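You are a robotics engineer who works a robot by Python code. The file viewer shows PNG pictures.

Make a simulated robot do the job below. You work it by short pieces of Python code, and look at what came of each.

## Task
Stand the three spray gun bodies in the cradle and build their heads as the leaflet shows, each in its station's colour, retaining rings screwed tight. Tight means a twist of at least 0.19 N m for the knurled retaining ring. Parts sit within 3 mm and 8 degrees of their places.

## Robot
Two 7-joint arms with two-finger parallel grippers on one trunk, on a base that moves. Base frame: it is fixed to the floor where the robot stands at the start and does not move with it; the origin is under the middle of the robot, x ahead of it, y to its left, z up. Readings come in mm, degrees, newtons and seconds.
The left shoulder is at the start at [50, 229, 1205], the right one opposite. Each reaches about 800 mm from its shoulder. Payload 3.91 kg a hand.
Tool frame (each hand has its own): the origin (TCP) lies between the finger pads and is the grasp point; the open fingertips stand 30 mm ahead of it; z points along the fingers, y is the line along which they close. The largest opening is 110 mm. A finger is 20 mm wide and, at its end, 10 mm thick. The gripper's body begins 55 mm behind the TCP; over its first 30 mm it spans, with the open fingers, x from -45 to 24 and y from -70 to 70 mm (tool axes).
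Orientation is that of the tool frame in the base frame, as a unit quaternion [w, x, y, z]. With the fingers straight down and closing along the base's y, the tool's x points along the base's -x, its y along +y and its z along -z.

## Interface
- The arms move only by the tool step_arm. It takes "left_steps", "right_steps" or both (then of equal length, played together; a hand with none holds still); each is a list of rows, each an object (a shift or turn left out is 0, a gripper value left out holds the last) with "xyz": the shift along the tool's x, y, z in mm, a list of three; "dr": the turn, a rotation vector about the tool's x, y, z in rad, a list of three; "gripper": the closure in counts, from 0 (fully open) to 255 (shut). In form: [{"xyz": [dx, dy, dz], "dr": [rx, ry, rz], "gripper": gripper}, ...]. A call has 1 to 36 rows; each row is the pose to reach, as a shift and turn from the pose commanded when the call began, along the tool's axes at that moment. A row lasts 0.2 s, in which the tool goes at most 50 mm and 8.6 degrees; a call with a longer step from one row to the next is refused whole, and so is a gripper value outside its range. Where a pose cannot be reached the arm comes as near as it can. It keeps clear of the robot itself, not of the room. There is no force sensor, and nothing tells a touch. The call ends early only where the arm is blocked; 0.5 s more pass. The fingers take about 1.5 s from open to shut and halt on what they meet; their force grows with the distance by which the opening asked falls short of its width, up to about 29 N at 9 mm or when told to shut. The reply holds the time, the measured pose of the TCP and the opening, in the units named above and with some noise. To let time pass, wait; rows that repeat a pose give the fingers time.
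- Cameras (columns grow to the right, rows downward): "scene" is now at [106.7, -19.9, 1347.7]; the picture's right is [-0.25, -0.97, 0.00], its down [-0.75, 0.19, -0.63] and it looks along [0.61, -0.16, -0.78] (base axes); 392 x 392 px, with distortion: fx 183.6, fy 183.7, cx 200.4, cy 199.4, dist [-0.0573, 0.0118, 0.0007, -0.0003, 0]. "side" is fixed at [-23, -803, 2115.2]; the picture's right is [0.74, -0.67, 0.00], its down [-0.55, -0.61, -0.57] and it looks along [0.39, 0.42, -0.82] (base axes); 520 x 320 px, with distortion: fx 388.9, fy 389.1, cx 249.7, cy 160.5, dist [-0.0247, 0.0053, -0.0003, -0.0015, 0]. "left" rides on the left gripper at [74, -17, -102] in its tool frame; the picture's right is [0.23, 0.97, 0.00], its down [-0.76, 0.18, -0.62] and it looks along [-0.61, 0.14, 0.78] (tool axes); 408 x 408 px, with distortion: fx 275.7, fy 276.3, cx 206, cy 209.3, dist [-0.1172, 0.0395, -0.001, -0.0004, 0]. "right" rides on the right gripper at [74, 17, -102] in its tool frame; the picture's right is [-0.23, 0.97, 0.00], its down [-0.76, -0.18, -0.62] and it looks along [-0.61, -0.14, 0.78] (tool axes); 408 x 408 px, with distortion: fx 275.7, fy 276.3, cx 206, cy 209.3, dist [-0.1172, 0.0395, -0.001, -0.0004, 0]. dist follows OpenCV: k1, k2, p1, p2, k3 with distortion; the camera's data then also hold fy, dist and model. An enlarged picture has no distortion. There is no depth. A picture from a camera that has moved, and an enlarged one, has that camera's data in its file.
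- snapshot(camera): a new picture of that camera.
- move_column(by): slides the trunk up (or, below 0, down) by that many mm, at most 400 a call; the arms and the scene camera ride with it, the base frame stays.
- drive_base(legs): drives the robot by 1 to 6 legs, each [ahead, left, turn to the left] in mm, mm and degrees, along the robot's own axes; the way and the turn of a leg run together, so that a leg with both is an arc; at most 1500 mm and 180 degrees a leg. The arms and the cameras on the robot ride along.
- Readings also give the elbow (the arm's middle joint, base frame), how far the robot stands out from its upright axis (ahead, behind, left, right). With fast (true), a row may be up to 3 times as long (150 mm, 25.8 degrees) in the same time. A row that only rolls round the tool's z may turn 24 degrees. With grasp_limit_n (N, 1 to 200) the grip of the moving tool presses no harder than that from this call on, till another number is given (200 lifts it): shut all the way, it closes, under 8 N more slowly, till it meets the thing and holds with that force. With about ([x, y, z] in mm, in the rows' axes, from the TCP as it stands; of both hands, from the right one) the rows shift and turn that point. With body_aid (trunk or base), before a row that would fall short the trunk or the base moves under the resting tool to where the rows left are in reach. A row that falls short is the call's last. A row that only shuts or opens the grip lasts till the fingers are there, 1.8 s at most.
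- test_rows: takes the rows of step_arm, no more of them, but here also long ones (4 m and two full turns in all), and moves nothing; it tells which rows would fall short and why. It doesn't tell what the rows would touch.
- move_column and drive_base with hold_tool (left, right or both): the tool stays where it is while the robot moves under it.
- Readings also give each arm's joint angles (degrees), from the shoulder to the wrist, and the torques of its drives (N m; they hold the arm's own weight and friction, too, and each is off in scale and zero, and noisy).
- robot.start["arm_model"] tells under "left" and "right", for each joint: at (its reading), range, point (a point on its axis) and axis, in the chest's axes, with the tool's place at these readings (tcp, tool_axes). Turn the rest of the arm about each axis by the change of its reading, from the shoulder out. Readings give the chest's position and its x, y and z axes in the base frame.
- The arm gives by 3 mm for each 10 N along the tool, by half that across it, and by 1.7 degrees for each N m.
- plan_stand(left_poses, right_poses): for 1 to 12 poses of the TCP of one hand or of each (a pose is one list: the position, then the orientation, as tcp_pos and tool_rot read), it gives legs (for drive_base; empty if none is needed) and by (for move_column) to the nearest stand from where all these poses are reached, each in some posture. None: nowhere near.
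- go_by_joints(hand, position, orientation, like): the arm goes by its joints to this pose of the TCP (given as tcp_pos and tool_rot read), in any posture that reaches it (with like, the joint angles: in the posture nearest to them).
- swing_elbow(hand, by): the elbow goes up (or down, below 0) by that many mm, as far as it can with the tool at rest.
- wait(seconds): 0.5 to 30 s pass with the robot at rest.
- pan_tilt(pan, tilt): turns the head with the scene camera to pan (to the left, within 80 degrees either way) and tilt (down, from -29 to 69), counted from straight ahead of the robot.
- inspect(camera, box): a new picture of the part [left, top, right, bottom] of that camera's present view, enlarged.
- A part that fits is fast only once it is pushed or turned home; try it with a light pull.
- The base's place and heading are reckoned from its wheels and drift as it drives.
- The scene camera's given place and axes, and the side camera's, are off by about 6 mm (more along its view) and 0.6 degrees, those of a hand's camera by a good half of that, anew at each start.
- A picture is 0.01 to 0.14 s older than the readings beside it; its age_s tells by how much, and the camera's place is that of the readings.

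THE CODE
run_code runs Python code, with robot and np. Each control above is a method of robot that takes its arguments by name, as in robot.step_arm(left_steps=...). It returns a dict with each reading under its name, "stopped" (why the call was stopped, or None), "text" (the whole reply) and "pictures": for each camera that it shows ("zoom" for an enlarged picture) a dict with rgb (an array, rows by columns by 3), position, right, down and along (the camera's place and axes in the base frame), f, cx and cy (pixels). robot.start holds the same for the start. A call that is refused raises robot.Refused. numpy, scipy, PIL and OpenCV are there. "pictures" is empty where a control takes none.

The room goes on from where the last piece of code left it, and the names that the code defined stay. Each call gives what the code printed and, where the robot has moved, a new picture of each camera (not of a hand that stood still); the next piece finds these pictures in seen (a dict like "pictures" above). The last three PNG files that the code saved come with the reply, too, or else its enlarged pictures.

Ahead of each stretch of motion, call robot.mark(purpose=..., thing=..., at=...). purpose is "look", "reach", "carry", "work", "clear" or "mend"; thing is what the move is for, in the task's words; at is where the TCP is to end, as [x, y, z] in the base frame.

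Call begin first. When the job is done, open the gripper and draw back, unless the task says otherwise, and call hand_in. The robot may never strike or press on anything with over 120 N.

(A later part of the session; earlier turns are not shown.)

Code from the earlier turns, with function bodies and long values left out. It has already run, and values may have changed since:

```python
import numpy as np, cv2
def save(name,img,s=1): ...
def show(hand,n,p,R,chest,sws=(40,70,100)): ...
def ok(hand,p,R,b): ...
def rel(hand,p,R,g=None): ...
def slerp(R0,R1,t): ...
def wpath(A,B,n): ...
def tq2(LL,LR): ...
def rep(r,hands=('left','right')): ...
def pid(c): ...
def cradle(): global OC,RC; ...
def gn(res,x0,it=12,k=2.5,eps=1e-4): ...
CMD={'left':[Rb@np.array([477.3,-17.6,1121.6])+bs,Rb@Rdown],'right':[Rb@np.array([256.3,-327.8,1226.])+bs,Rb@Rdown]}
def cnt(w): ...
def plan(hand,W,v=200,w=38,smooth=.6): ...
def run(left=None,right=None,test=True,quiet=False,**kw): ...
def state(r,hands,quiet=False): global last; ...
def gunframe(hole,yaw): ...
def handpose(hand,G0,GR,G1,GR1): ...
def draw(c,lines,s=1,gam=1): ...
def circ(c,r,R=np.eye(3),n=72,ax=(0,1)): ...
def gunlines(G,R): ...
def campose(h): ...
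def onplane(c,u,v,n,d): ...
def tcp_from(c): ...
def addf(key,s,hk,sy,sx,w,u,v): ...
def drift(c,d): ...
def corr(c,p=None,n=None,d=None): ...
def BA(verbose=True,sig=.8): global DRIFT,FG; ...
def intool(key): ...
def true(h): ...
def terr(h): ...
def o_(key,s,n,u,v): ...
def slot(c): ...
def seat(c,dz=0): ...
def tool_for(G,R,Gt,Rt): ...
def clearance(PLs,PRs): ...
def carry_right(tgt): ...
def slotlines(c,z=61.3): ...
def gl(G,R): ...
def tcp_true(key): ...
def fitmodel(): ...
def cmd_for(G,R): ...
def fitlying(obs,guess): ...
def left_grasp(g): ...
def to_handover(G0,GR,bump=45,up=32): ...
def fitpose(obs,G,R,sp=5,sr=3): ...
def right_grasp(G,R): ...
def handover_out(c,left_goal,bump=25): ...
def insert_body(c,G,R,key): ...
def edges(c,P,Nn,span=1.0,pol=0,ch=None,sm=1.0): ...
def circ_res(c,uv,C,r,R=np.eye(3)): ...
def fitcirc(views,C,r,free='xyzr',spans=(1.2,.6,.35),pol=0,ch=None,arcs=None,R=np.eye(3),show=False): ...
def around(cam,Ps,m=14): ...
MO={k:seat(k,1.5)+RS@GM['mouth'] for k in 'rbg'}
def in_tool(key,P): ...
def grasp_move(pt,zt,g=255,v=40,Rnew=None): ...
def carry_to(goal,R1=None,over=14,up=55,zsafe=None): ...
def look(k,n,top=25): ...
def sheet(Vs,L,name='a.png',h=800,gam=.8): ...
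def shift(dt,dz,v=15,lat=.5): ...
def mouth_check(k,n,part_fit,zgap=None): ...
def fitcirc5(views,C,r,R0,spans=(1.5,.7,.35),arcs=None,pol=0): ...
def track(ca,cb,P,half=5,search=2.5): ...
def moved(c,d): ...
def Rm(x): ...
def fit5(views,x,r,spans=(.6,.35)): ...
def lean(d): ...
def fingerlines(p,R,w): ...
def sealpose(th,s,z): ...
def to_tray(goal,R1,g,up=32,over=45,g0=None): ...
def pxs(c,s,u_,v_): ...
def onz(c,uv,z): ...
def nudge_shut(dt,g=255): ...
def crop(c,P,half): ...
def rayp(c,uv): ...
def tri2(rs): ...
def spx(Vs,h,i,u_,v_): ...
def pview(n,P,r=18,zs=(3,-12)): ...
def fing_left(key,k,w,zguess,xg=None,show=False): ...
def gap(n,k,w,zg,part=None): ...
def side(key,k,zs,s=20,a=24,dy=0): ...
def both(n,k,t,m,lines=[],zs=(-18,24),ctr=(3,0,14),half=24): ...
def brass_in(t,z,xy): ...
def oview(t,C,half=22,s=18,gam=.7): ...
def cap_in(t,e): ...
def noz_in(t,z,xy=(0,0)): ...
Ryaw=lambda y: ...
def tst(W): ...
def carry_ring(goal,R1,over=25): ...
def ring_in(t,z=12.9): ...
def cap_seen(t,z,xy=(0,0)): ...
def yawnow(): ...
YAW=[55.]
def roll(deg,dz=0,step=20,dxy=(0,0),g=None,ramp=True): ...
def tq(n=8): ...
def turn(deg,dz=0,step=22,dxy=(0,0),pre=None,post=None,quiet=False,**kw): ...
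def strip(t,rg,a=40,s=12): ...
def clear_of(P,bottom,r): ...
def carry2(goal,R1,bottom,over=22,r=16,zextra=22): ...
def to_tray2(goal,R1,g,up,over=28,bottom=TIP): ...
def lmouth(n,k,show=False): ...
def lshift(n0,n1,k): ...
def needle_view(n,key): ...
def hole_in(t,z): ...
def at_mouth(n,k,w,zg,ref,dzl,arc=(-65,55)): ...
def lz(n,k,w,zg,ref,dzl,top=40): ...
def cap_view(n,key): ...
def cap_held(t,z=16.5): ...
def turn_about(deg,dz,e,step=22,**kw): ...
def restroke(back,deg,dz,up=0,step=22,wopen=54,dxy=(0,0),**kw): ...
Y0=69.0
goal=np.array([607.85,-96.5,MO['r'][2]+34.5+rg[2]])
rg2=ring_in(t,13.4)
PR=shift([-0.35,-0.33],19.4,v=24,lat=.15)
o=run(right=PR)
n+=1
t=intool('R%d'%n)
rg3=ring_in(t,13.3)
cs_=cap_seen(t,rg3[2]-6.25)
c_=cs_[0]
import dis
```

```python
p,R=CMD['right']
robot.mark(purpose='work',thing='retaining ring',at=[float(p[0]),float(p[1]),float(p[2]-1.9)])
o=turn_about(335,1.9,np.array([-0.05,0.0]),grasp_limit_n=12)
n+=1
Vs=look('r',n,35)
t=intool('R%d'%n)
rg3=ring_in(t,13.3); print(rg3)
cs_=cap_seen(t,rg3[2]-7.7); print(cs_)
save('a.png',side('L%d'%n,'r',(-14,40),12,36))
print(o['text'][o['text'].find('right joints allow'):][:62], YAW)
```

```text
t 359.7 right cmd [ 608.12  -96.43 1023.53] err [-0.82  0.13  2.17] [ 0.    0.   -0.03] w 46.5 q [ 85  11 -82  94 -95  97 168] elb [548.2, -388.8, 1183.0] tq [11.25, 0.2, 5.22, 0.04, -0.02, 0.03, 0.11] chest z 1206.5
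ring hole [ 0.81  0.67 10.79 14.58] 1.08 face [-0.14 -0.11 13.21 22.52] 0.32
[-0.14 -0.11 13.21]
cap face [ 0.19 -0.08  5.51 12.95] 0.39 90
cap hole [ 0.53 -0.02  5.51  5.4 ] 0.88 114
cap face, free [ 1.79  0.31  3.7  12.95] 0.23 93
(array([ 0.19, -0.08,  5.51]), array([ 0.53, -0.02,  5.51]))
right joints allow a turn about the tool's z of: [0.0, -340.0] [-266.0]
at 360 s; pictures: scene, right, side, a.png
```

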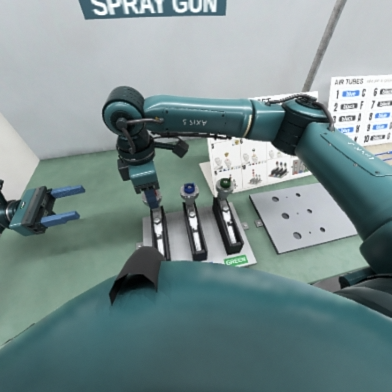

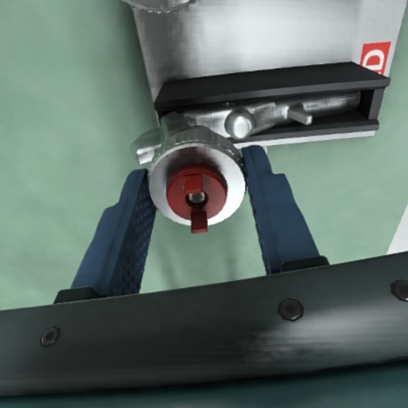

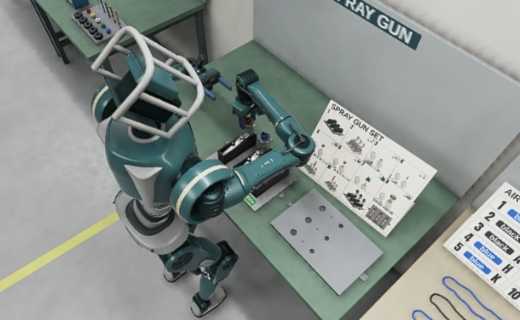

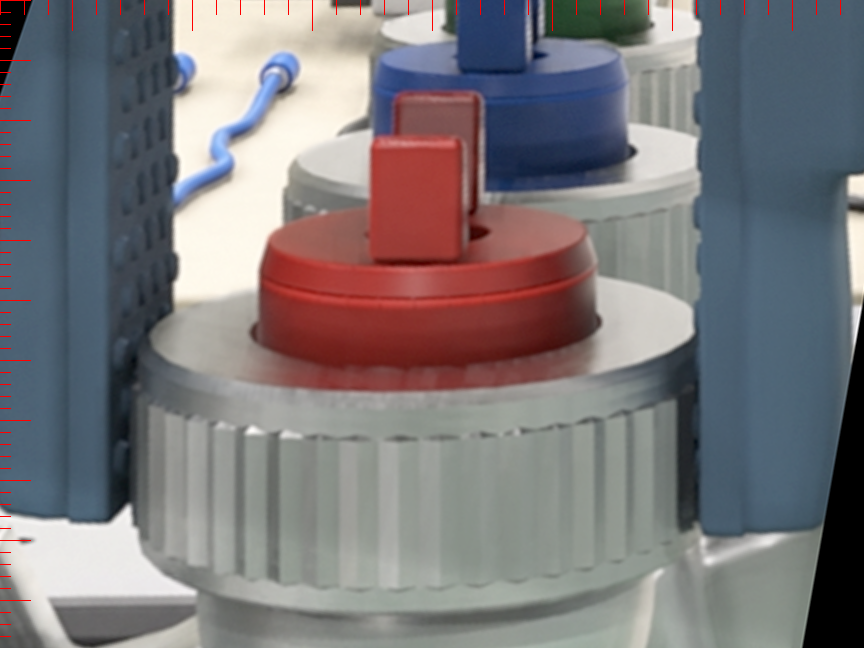

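```python
p,R=CMD['right']
robot.mark(purpose='work',thing='retaining ring',at=[float(p[0]),float(p[1]),float(p[2]-0.9)])
o=restroke(334,334,1.6,up=.7)
n+=1
Vs=look('r',n,35)
t=intool('R%d'%n)
rg3=ring_in(t,13.3); print(rg3)
cs_=cap_seen(t,rg3[2]-9.1); print(cs_)
save('a.png',side('L%d'%n,'r',(-14,40),12,36))
print(o['text'][o['text'].find('right joints allow'):][:62], YAW)
```

```text
t 368.1 right cmd [ 608.12  -96.43 1022.63] err [-0.82  0.33  1.47] [-0.16 -0.01 -0.11] w 46.5 q [ 85  11 -83  94 -95  97 168] elb [548.9, -388.6, 1182.1] tq [12.35, 0.88, 6.13, 0.32, 0.1, -0.12, 0.09] chest z 1206.5
ring hole [ 0.69  0.43 11.39 14.58] 1.01 face [ 0.03 -0.12 13.33 22.52] 0.32
[ 0.03 -0.12 13.33]
cap face [ 0.37 -0.21  4.23 12.95] 0.55 90
cap hole [ 0.75 -0.13  4.23  5.4 ] 0.92 105
cap face, free [ 2.08  0.2   2.31 12.95] 0.18 94
(array([ 0.37, -0.21,  4.23]), array([ 0.75, -0.13,  4.23]))
right joints allow a turn about the tool's z of: [0.0, -340.0] [-266.0]
at 368 s; pictures: scene, side, a.png
```

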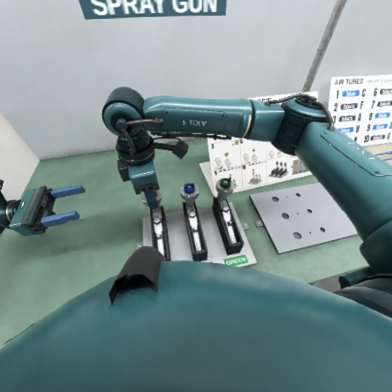

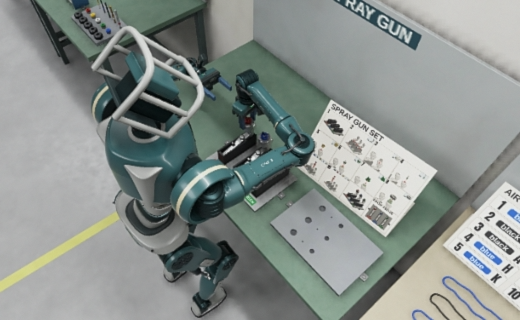

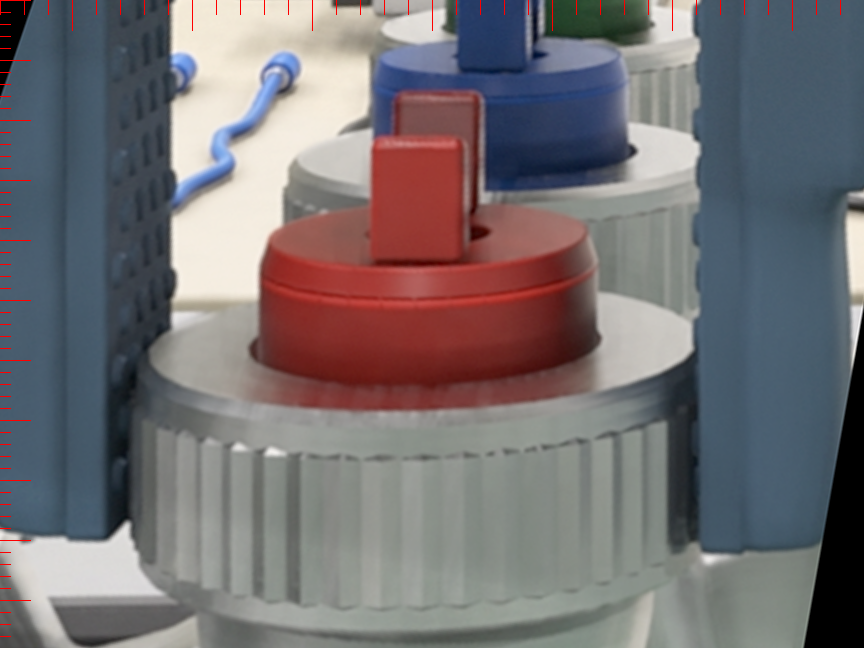

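```python
p,R=CMD['right']
robot.mark(purpose='work',thing='retaining ring',at=[float(p[0]),float(p[1]),float(p[2]-1.3)])
o=restroke(334,334,1.55,up=.2)
n+=1
Vs=look('r',n,35)
t=intool('R%d'%n)
rg3=ring_in(t,13.3); print(rg3)
cs_=cap_seen(t,rg3[2]-10.5); print(cs_)
save('a.png',side('L%d'%n,'r',(-14,40),12,36))
print(o['text'][o['text'].find('right joints allow'):][:62], YAW)
```

```text
t 376.7 right cmd [ 608.12  -96.43 1021.28] err [ 0.28 -0.27  0.82] [-0.17  0.16 -0.11] w 46.1 q [ 85  11 -83  94 -95  96 168] elb [548.9, -388.6, 1182.1] tq [12.39, 0.2, 6.13, 0.09, -0.02, 0.04, 0.13] chest z 1206.5
ring hole [ 0.62  0.48 10.96 14.58] 1.08 face [-0.01 -0.13 12.87 22.52] 0.36
[-0.01 -0.13 12.87]
cap face [ 0.33 -0.18  2.37 12.95] 0.35 91
cap hole [ 0.71 -0.06  2.37  5.4 ] 0.91 109
cap face, free [ 1.81  0.19  0.73 12.95] 0.2 95
(array([ 0.33, -0.18,  2.37]), array([ 0.71, -0.06,  2.37]))
right joints allow a turn about the tool's z of: [0.0, -340.0] [-266.0]
at 377 s; pictures: scene, side, a.png
```

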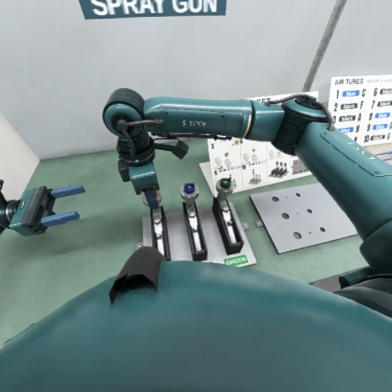

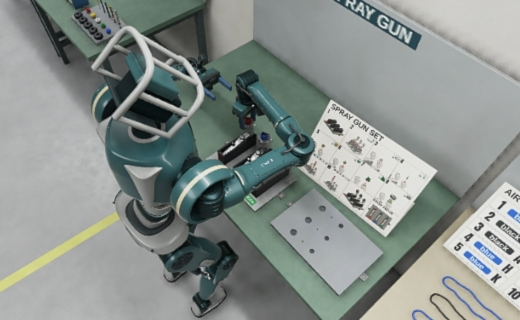

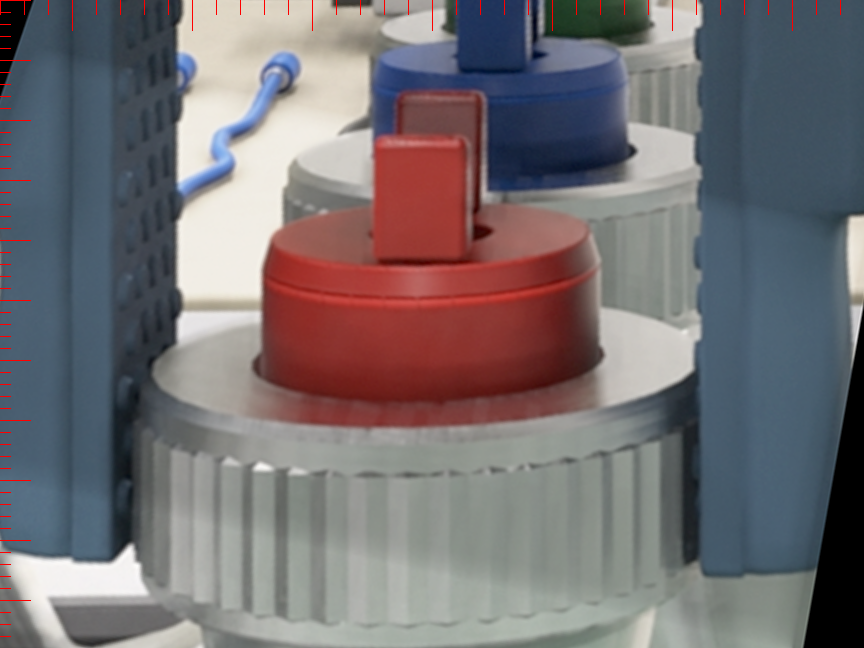

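```python
p,R=CMD['right']
robot.mark(purpose='work',thing='retaining ring',at=[float(p[0]),float(p[1]),float(p[2]-0.4)])
o=restroke(128,102,.45,step=14,grasp_limit_n=24)
n+=1
Vs=look('r',n,35)
t=intool('R%d'%n)
rg3=ring_in(t,13.0); print(rg3)
cs_=cap_seen(t,rg3[2]-10.8); print(cs_)
save('a.png',side('L%d'%n,'r',(-14,40),12,36))
print(o['text'][o['text'].find('right joints allow'):][:62], YAW)
tqs=[robot.snapshot(camera='right').get('right_joint torques',[None]*7)[-1] for _ in range(4)]
print(tqs)
```

```text
t 381.7 right cmd [ 608.12  -96.43 1020.83] err [ 0.28 -0.27  0.57] [-0.1   0.06  0.41] w 46.1 q [ 85  11 -84  94 -94  96 142] elb [547.7, -389.1, 1181.8] tq [12.32, 0.93, 6.23, 0.12, -0.06, -0.27, 0.28] chest z 1206.5
ring hole [-1.21 -0.28 12.44 14.58] 0.39 face [-1.54 -0.34 13.03 22.52] 0.97
[-1.54 -0.34 13.03]
cap face [-1.36 -0.07  2.23 12.95] 0.31 93
cap hole [-1.11 -0.18  2.23  5.4 ] 0.94 105
cap face, free [ 0.95  0.34 -0.37 12.95] 0.2 93
(array([-1.36, -0.07,  2.23]), array([-1.11, -0.18,  2.23]))
right joints allow a turn about the tool's z of: [30.0, -310.0 [-240.0]
[None, None, None, None]
at 382 s; pictures: scene, right, side, a.png
```

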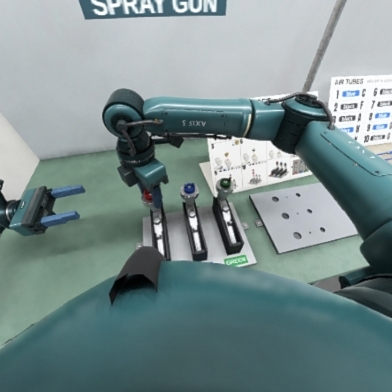

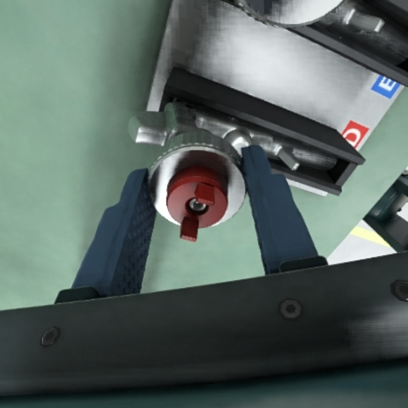

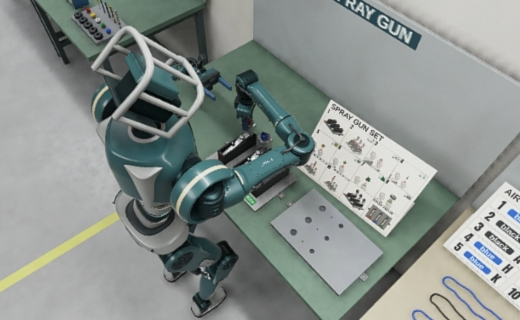

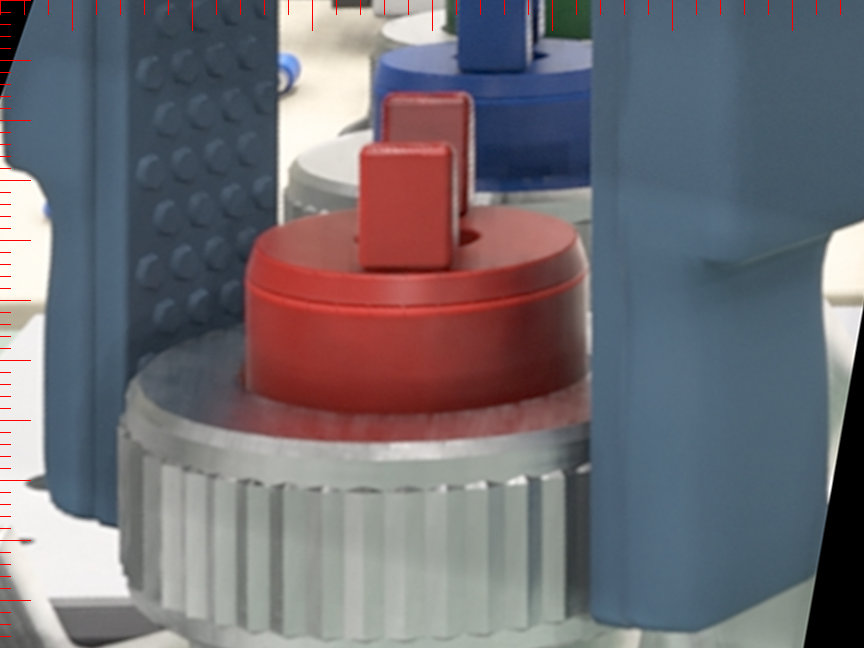

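```python
p,R=CMD['right']
robot.mark(purpose='work',thing='retaining ring',at=[float(v) for v in p])
o=turn_about(5,0.0,np.array([-1.4,-0.1]),step=2.5,grasp_limit_n=200)
n+=1
Vs=look('r',n,35)
t=intool('R%d'%n)
rg3=ring_in(t,13.0); print(rg3)
cs_=cap_seen(t,rg3[2]-10.8,(-1.3,0)); print(cs_)
save('a.png',side('L%d'%n,'r',(-14,40),12,36))
print(o['text'][o['text'].find('right joints allow'):][:62], YAW)
print(list(robot.snapshot(camera='right').keys()))
```

```text
t 382.7 right cmd [ 608.01  -96.48 1020.83] err [ 0.49 -0.22  0.57] [-0.04  0.16  0.48] w 45.0 q [ 85  11 -84  94 -94  96 147] elb [549.3, -385.3, 1182.0] tq [12.6, 0.44, 5.77, -0.2, 0.09, 0.0, 0.45] chest z 1206.5
ring hole [-1.41 -0.23 12.79 14.58] 0.39 face [-1.56 -0.24 13.08 22.52] 0.9
[-1.56 -0.24 13.08]
cap face [-1.46 -0.07  2.28 12.95] 0.65 91
cap hole [-1.21 -0.08  2.28  5.4 ] 0.97 101
cap face, free [ 0.99  0.46 -0.42 12.95] 0.27 94
(array([-1.46, -0.07,  2.28]), array([-1.21, -0.08,  2.28]))
right joints allow a turn about the tool's z of: [30.0, -320.0 [-245.0]
['stopped', 'text', 'taken', 'pictures']
at 383 s; pictures: scene, right, side, a.png
```

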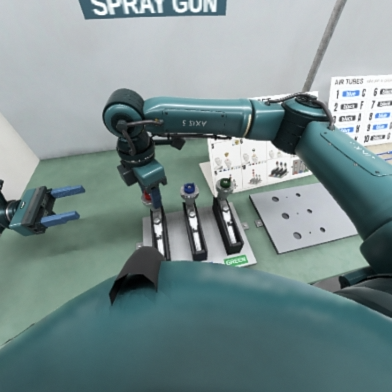

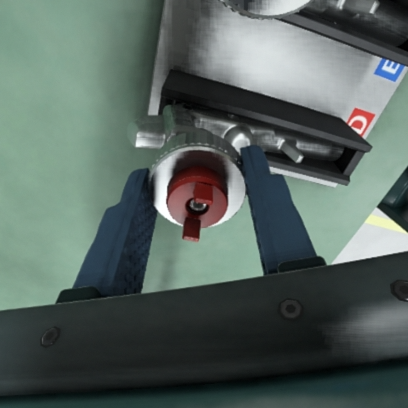

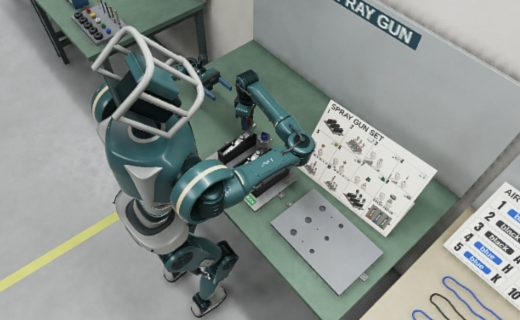

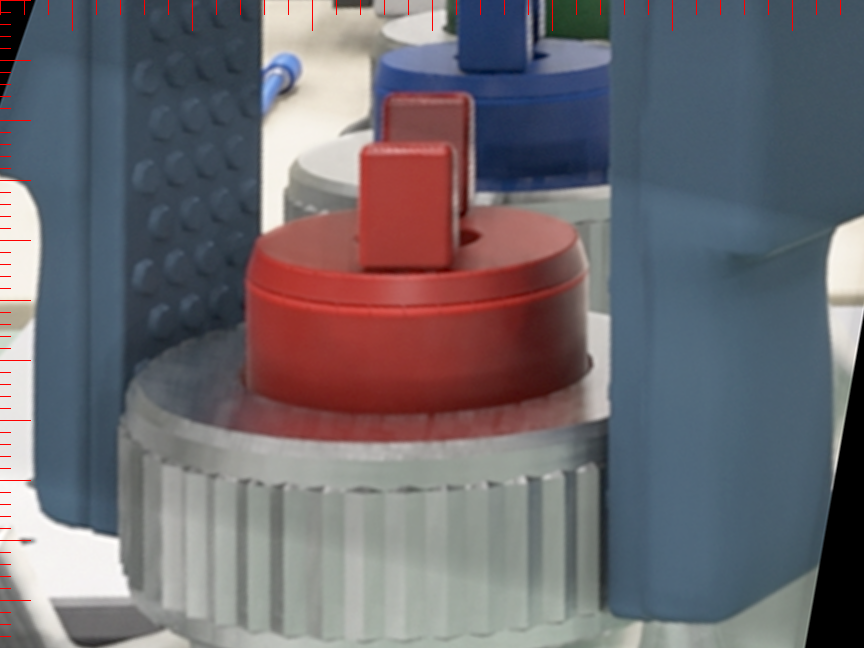

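```python
p,R=CMD['right']
p1=p+np.array([0,0,55]); p2=p+np.array([-30,-20,150])
PRr=plan('right',[(p1,R,dict(g=cnt(60),v=120)),(p2,R,dict(g=cnt(60),v=180))])
PR=[(p,R,cnt(60))]+[(a_,b_,cnt(60)) for a_,b_,*_ in PRr]
for r_ in PR: print(np.round(r_[0],1),round(r_[2]))
robot.mark(purpose='clear',thing='retaining ring',at=[float(v) for v in p2])
o=run(right=PR)
n+=1
BUILT=['g','b','r']
```

```text
[ 608.   -96.5 1020.8] 116
[ 608.   -96.5 1024.4] 116
[ 608.   -96.5 1034.5] 116
[ 607.7  -96.7 1051.3] 116
[ 604.9  -98.6 1074.9] 116
[ 599.3 -102.3 1101.2] 116
[ 591.  -107.8 1129.6] 116
[ 583.9 -112.5 1152.2] 116
[ 579.6 -115.4 1165.9] 116
[ 578.  -116.5 1170.8] 116
t 385.4 right cmd [ 578.01 -116.48 1170.83] err [-1.11 -0.22  0.57] [ 0.1  -0.06  0.07] w 60.1 q [111  15 -85  96 -69  98 148] elb [524.0, -408.2, 1314.5] tq [11.04, 1.99, 5.37, -2.26, 0.06, -0.02, 0.02] chest z 1204.6
at 385 s; pictures: scene, right, side
```

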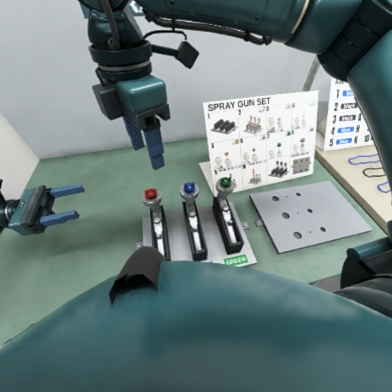

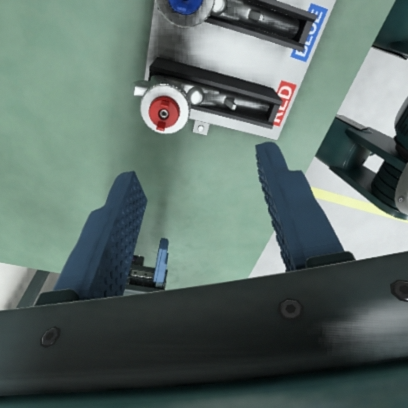

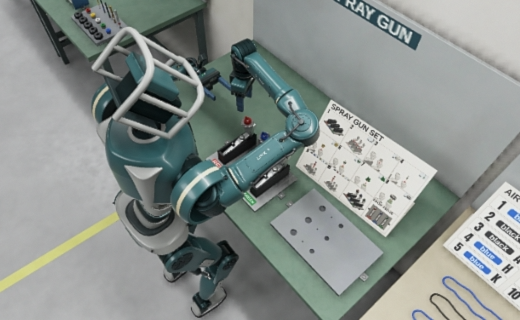

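```python
Vs=look('r',n,35)
save('a.png',side('L%d'%n,'r',(-14,40),12,36))
c1=robot.inspect(camera='scene',box=[130,165,260,295])['pictures']['zoom']
c2=around('scene',[MO[k]+np.array([dx,dy,dz]) for k in 'rgb' for dx in(-30,30) for dy in (-35,35) for dz in (-30,40)])
cc=corr(c2)
save('b.png',np.hstack([cv2.resize(c1['rgb'],(700,700),interpolation=cv2.INTER_CUBIC),cv2.resize(cc['rgb'],(int(700*cc['rgb'].shape[1]/cc['rgb'].shape[0]),700),interpolation=cv2.INTER_CUBIC)]))
c3=robot.inspect(camera='scene',box=[260,150,320,210])['pictures']['zoom']
c4=robot.inspect(camera='scene',box=[262,95,322,155])['pictures']['zoom']
c5=robot.inspect(camera='right',box=[130,0,310,180])['pictures']['zoom']
c6=robot.inspect(camera='scene',box=[200,88,322,210])['pictures']['zoom']
rs=lambda c: cv2.resize(c['rgb'],(700,700),interpolation=cv2.INTER_CUBIC)
save('c.png',np.vstack([np.hstack([rs(c6),rs(c3)]),np.hstack([rs(c4),rs(c5)])]))
```

```text
at 385 s; pictures: a.png, b.png, c.png
```

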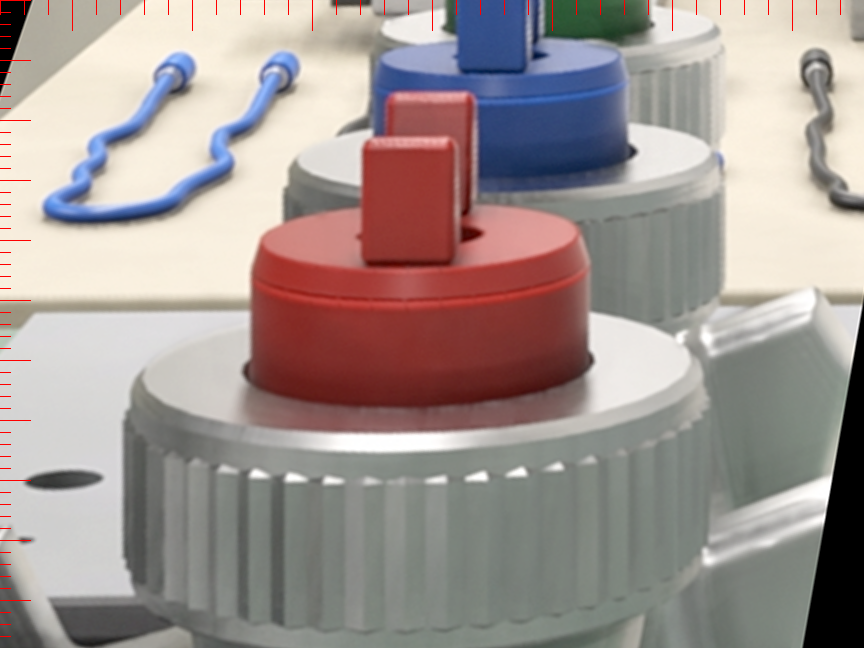

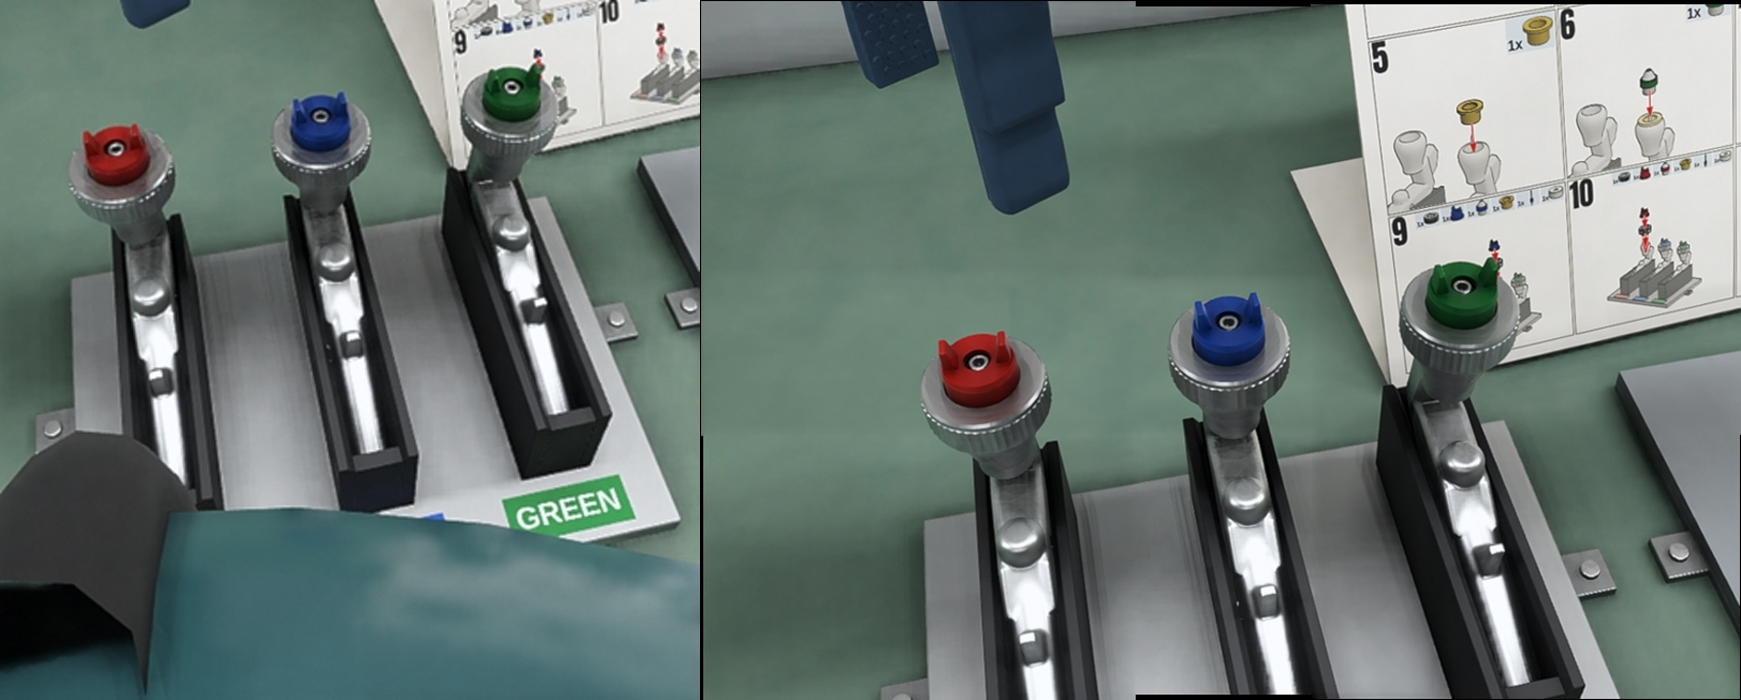

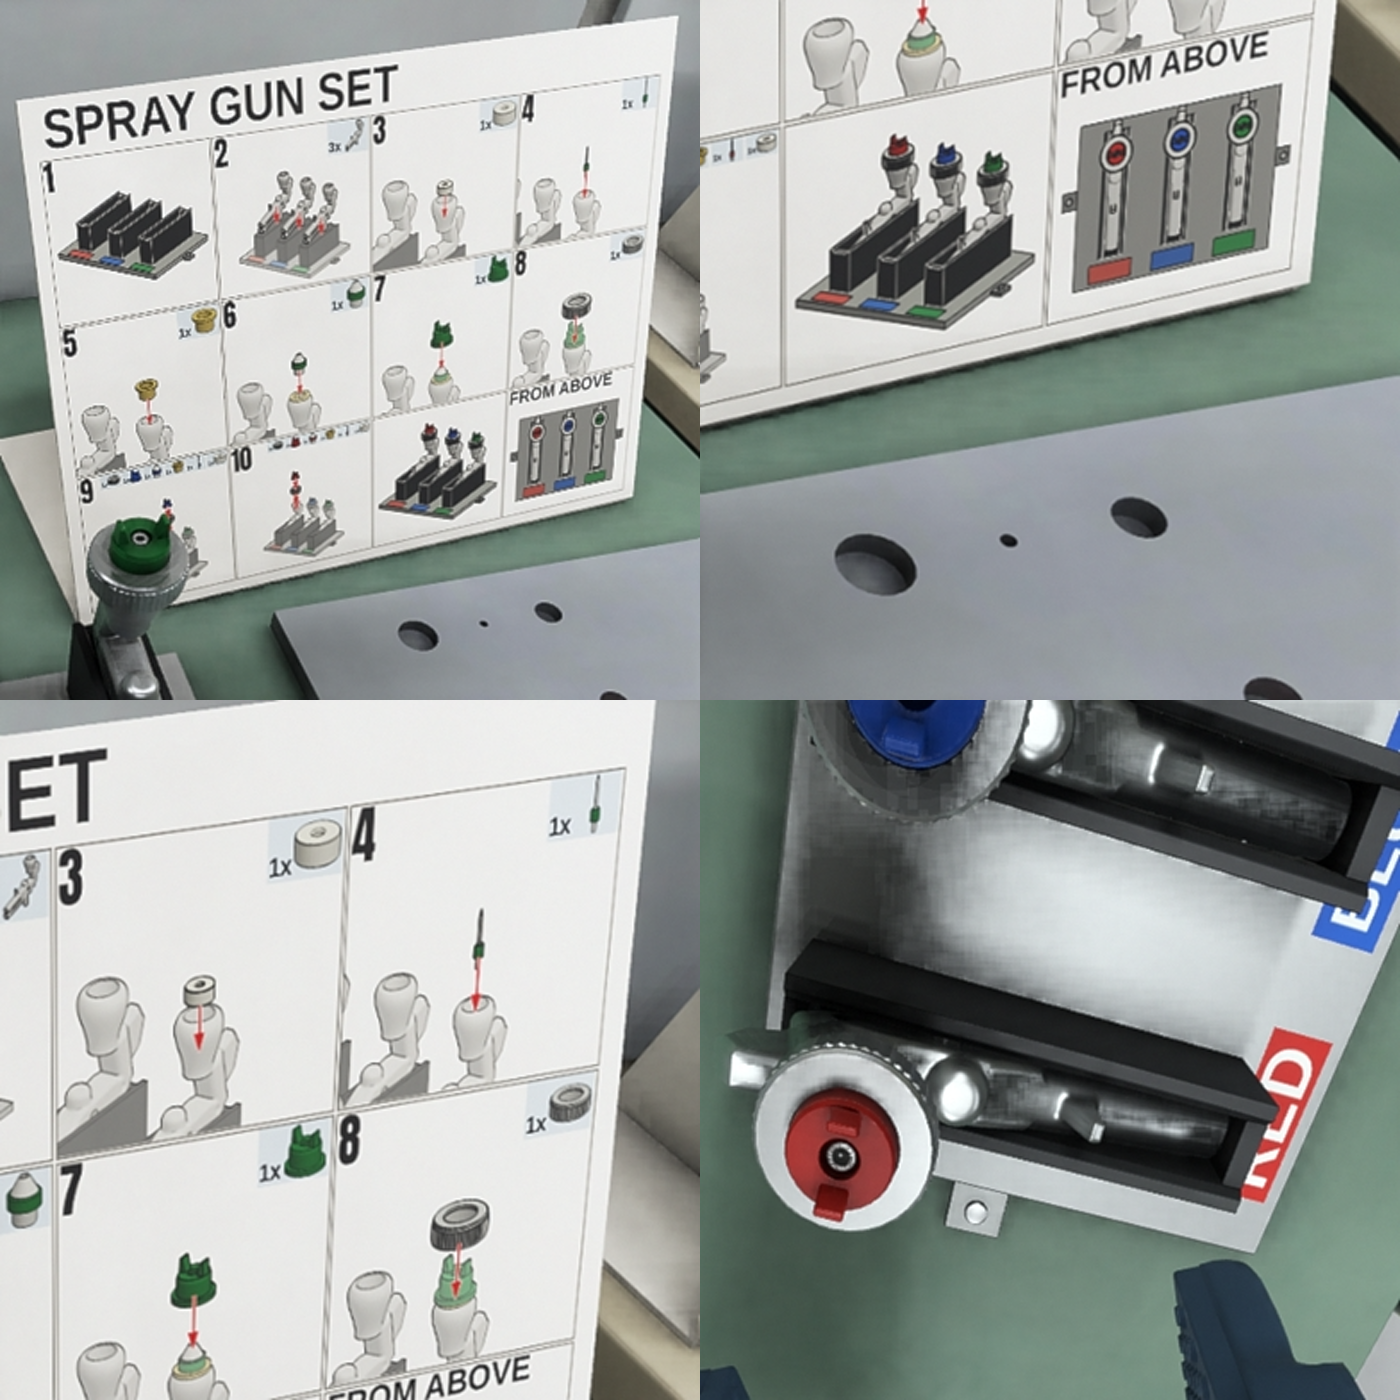

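Request:
hand_in()

```text
Handed in.
```

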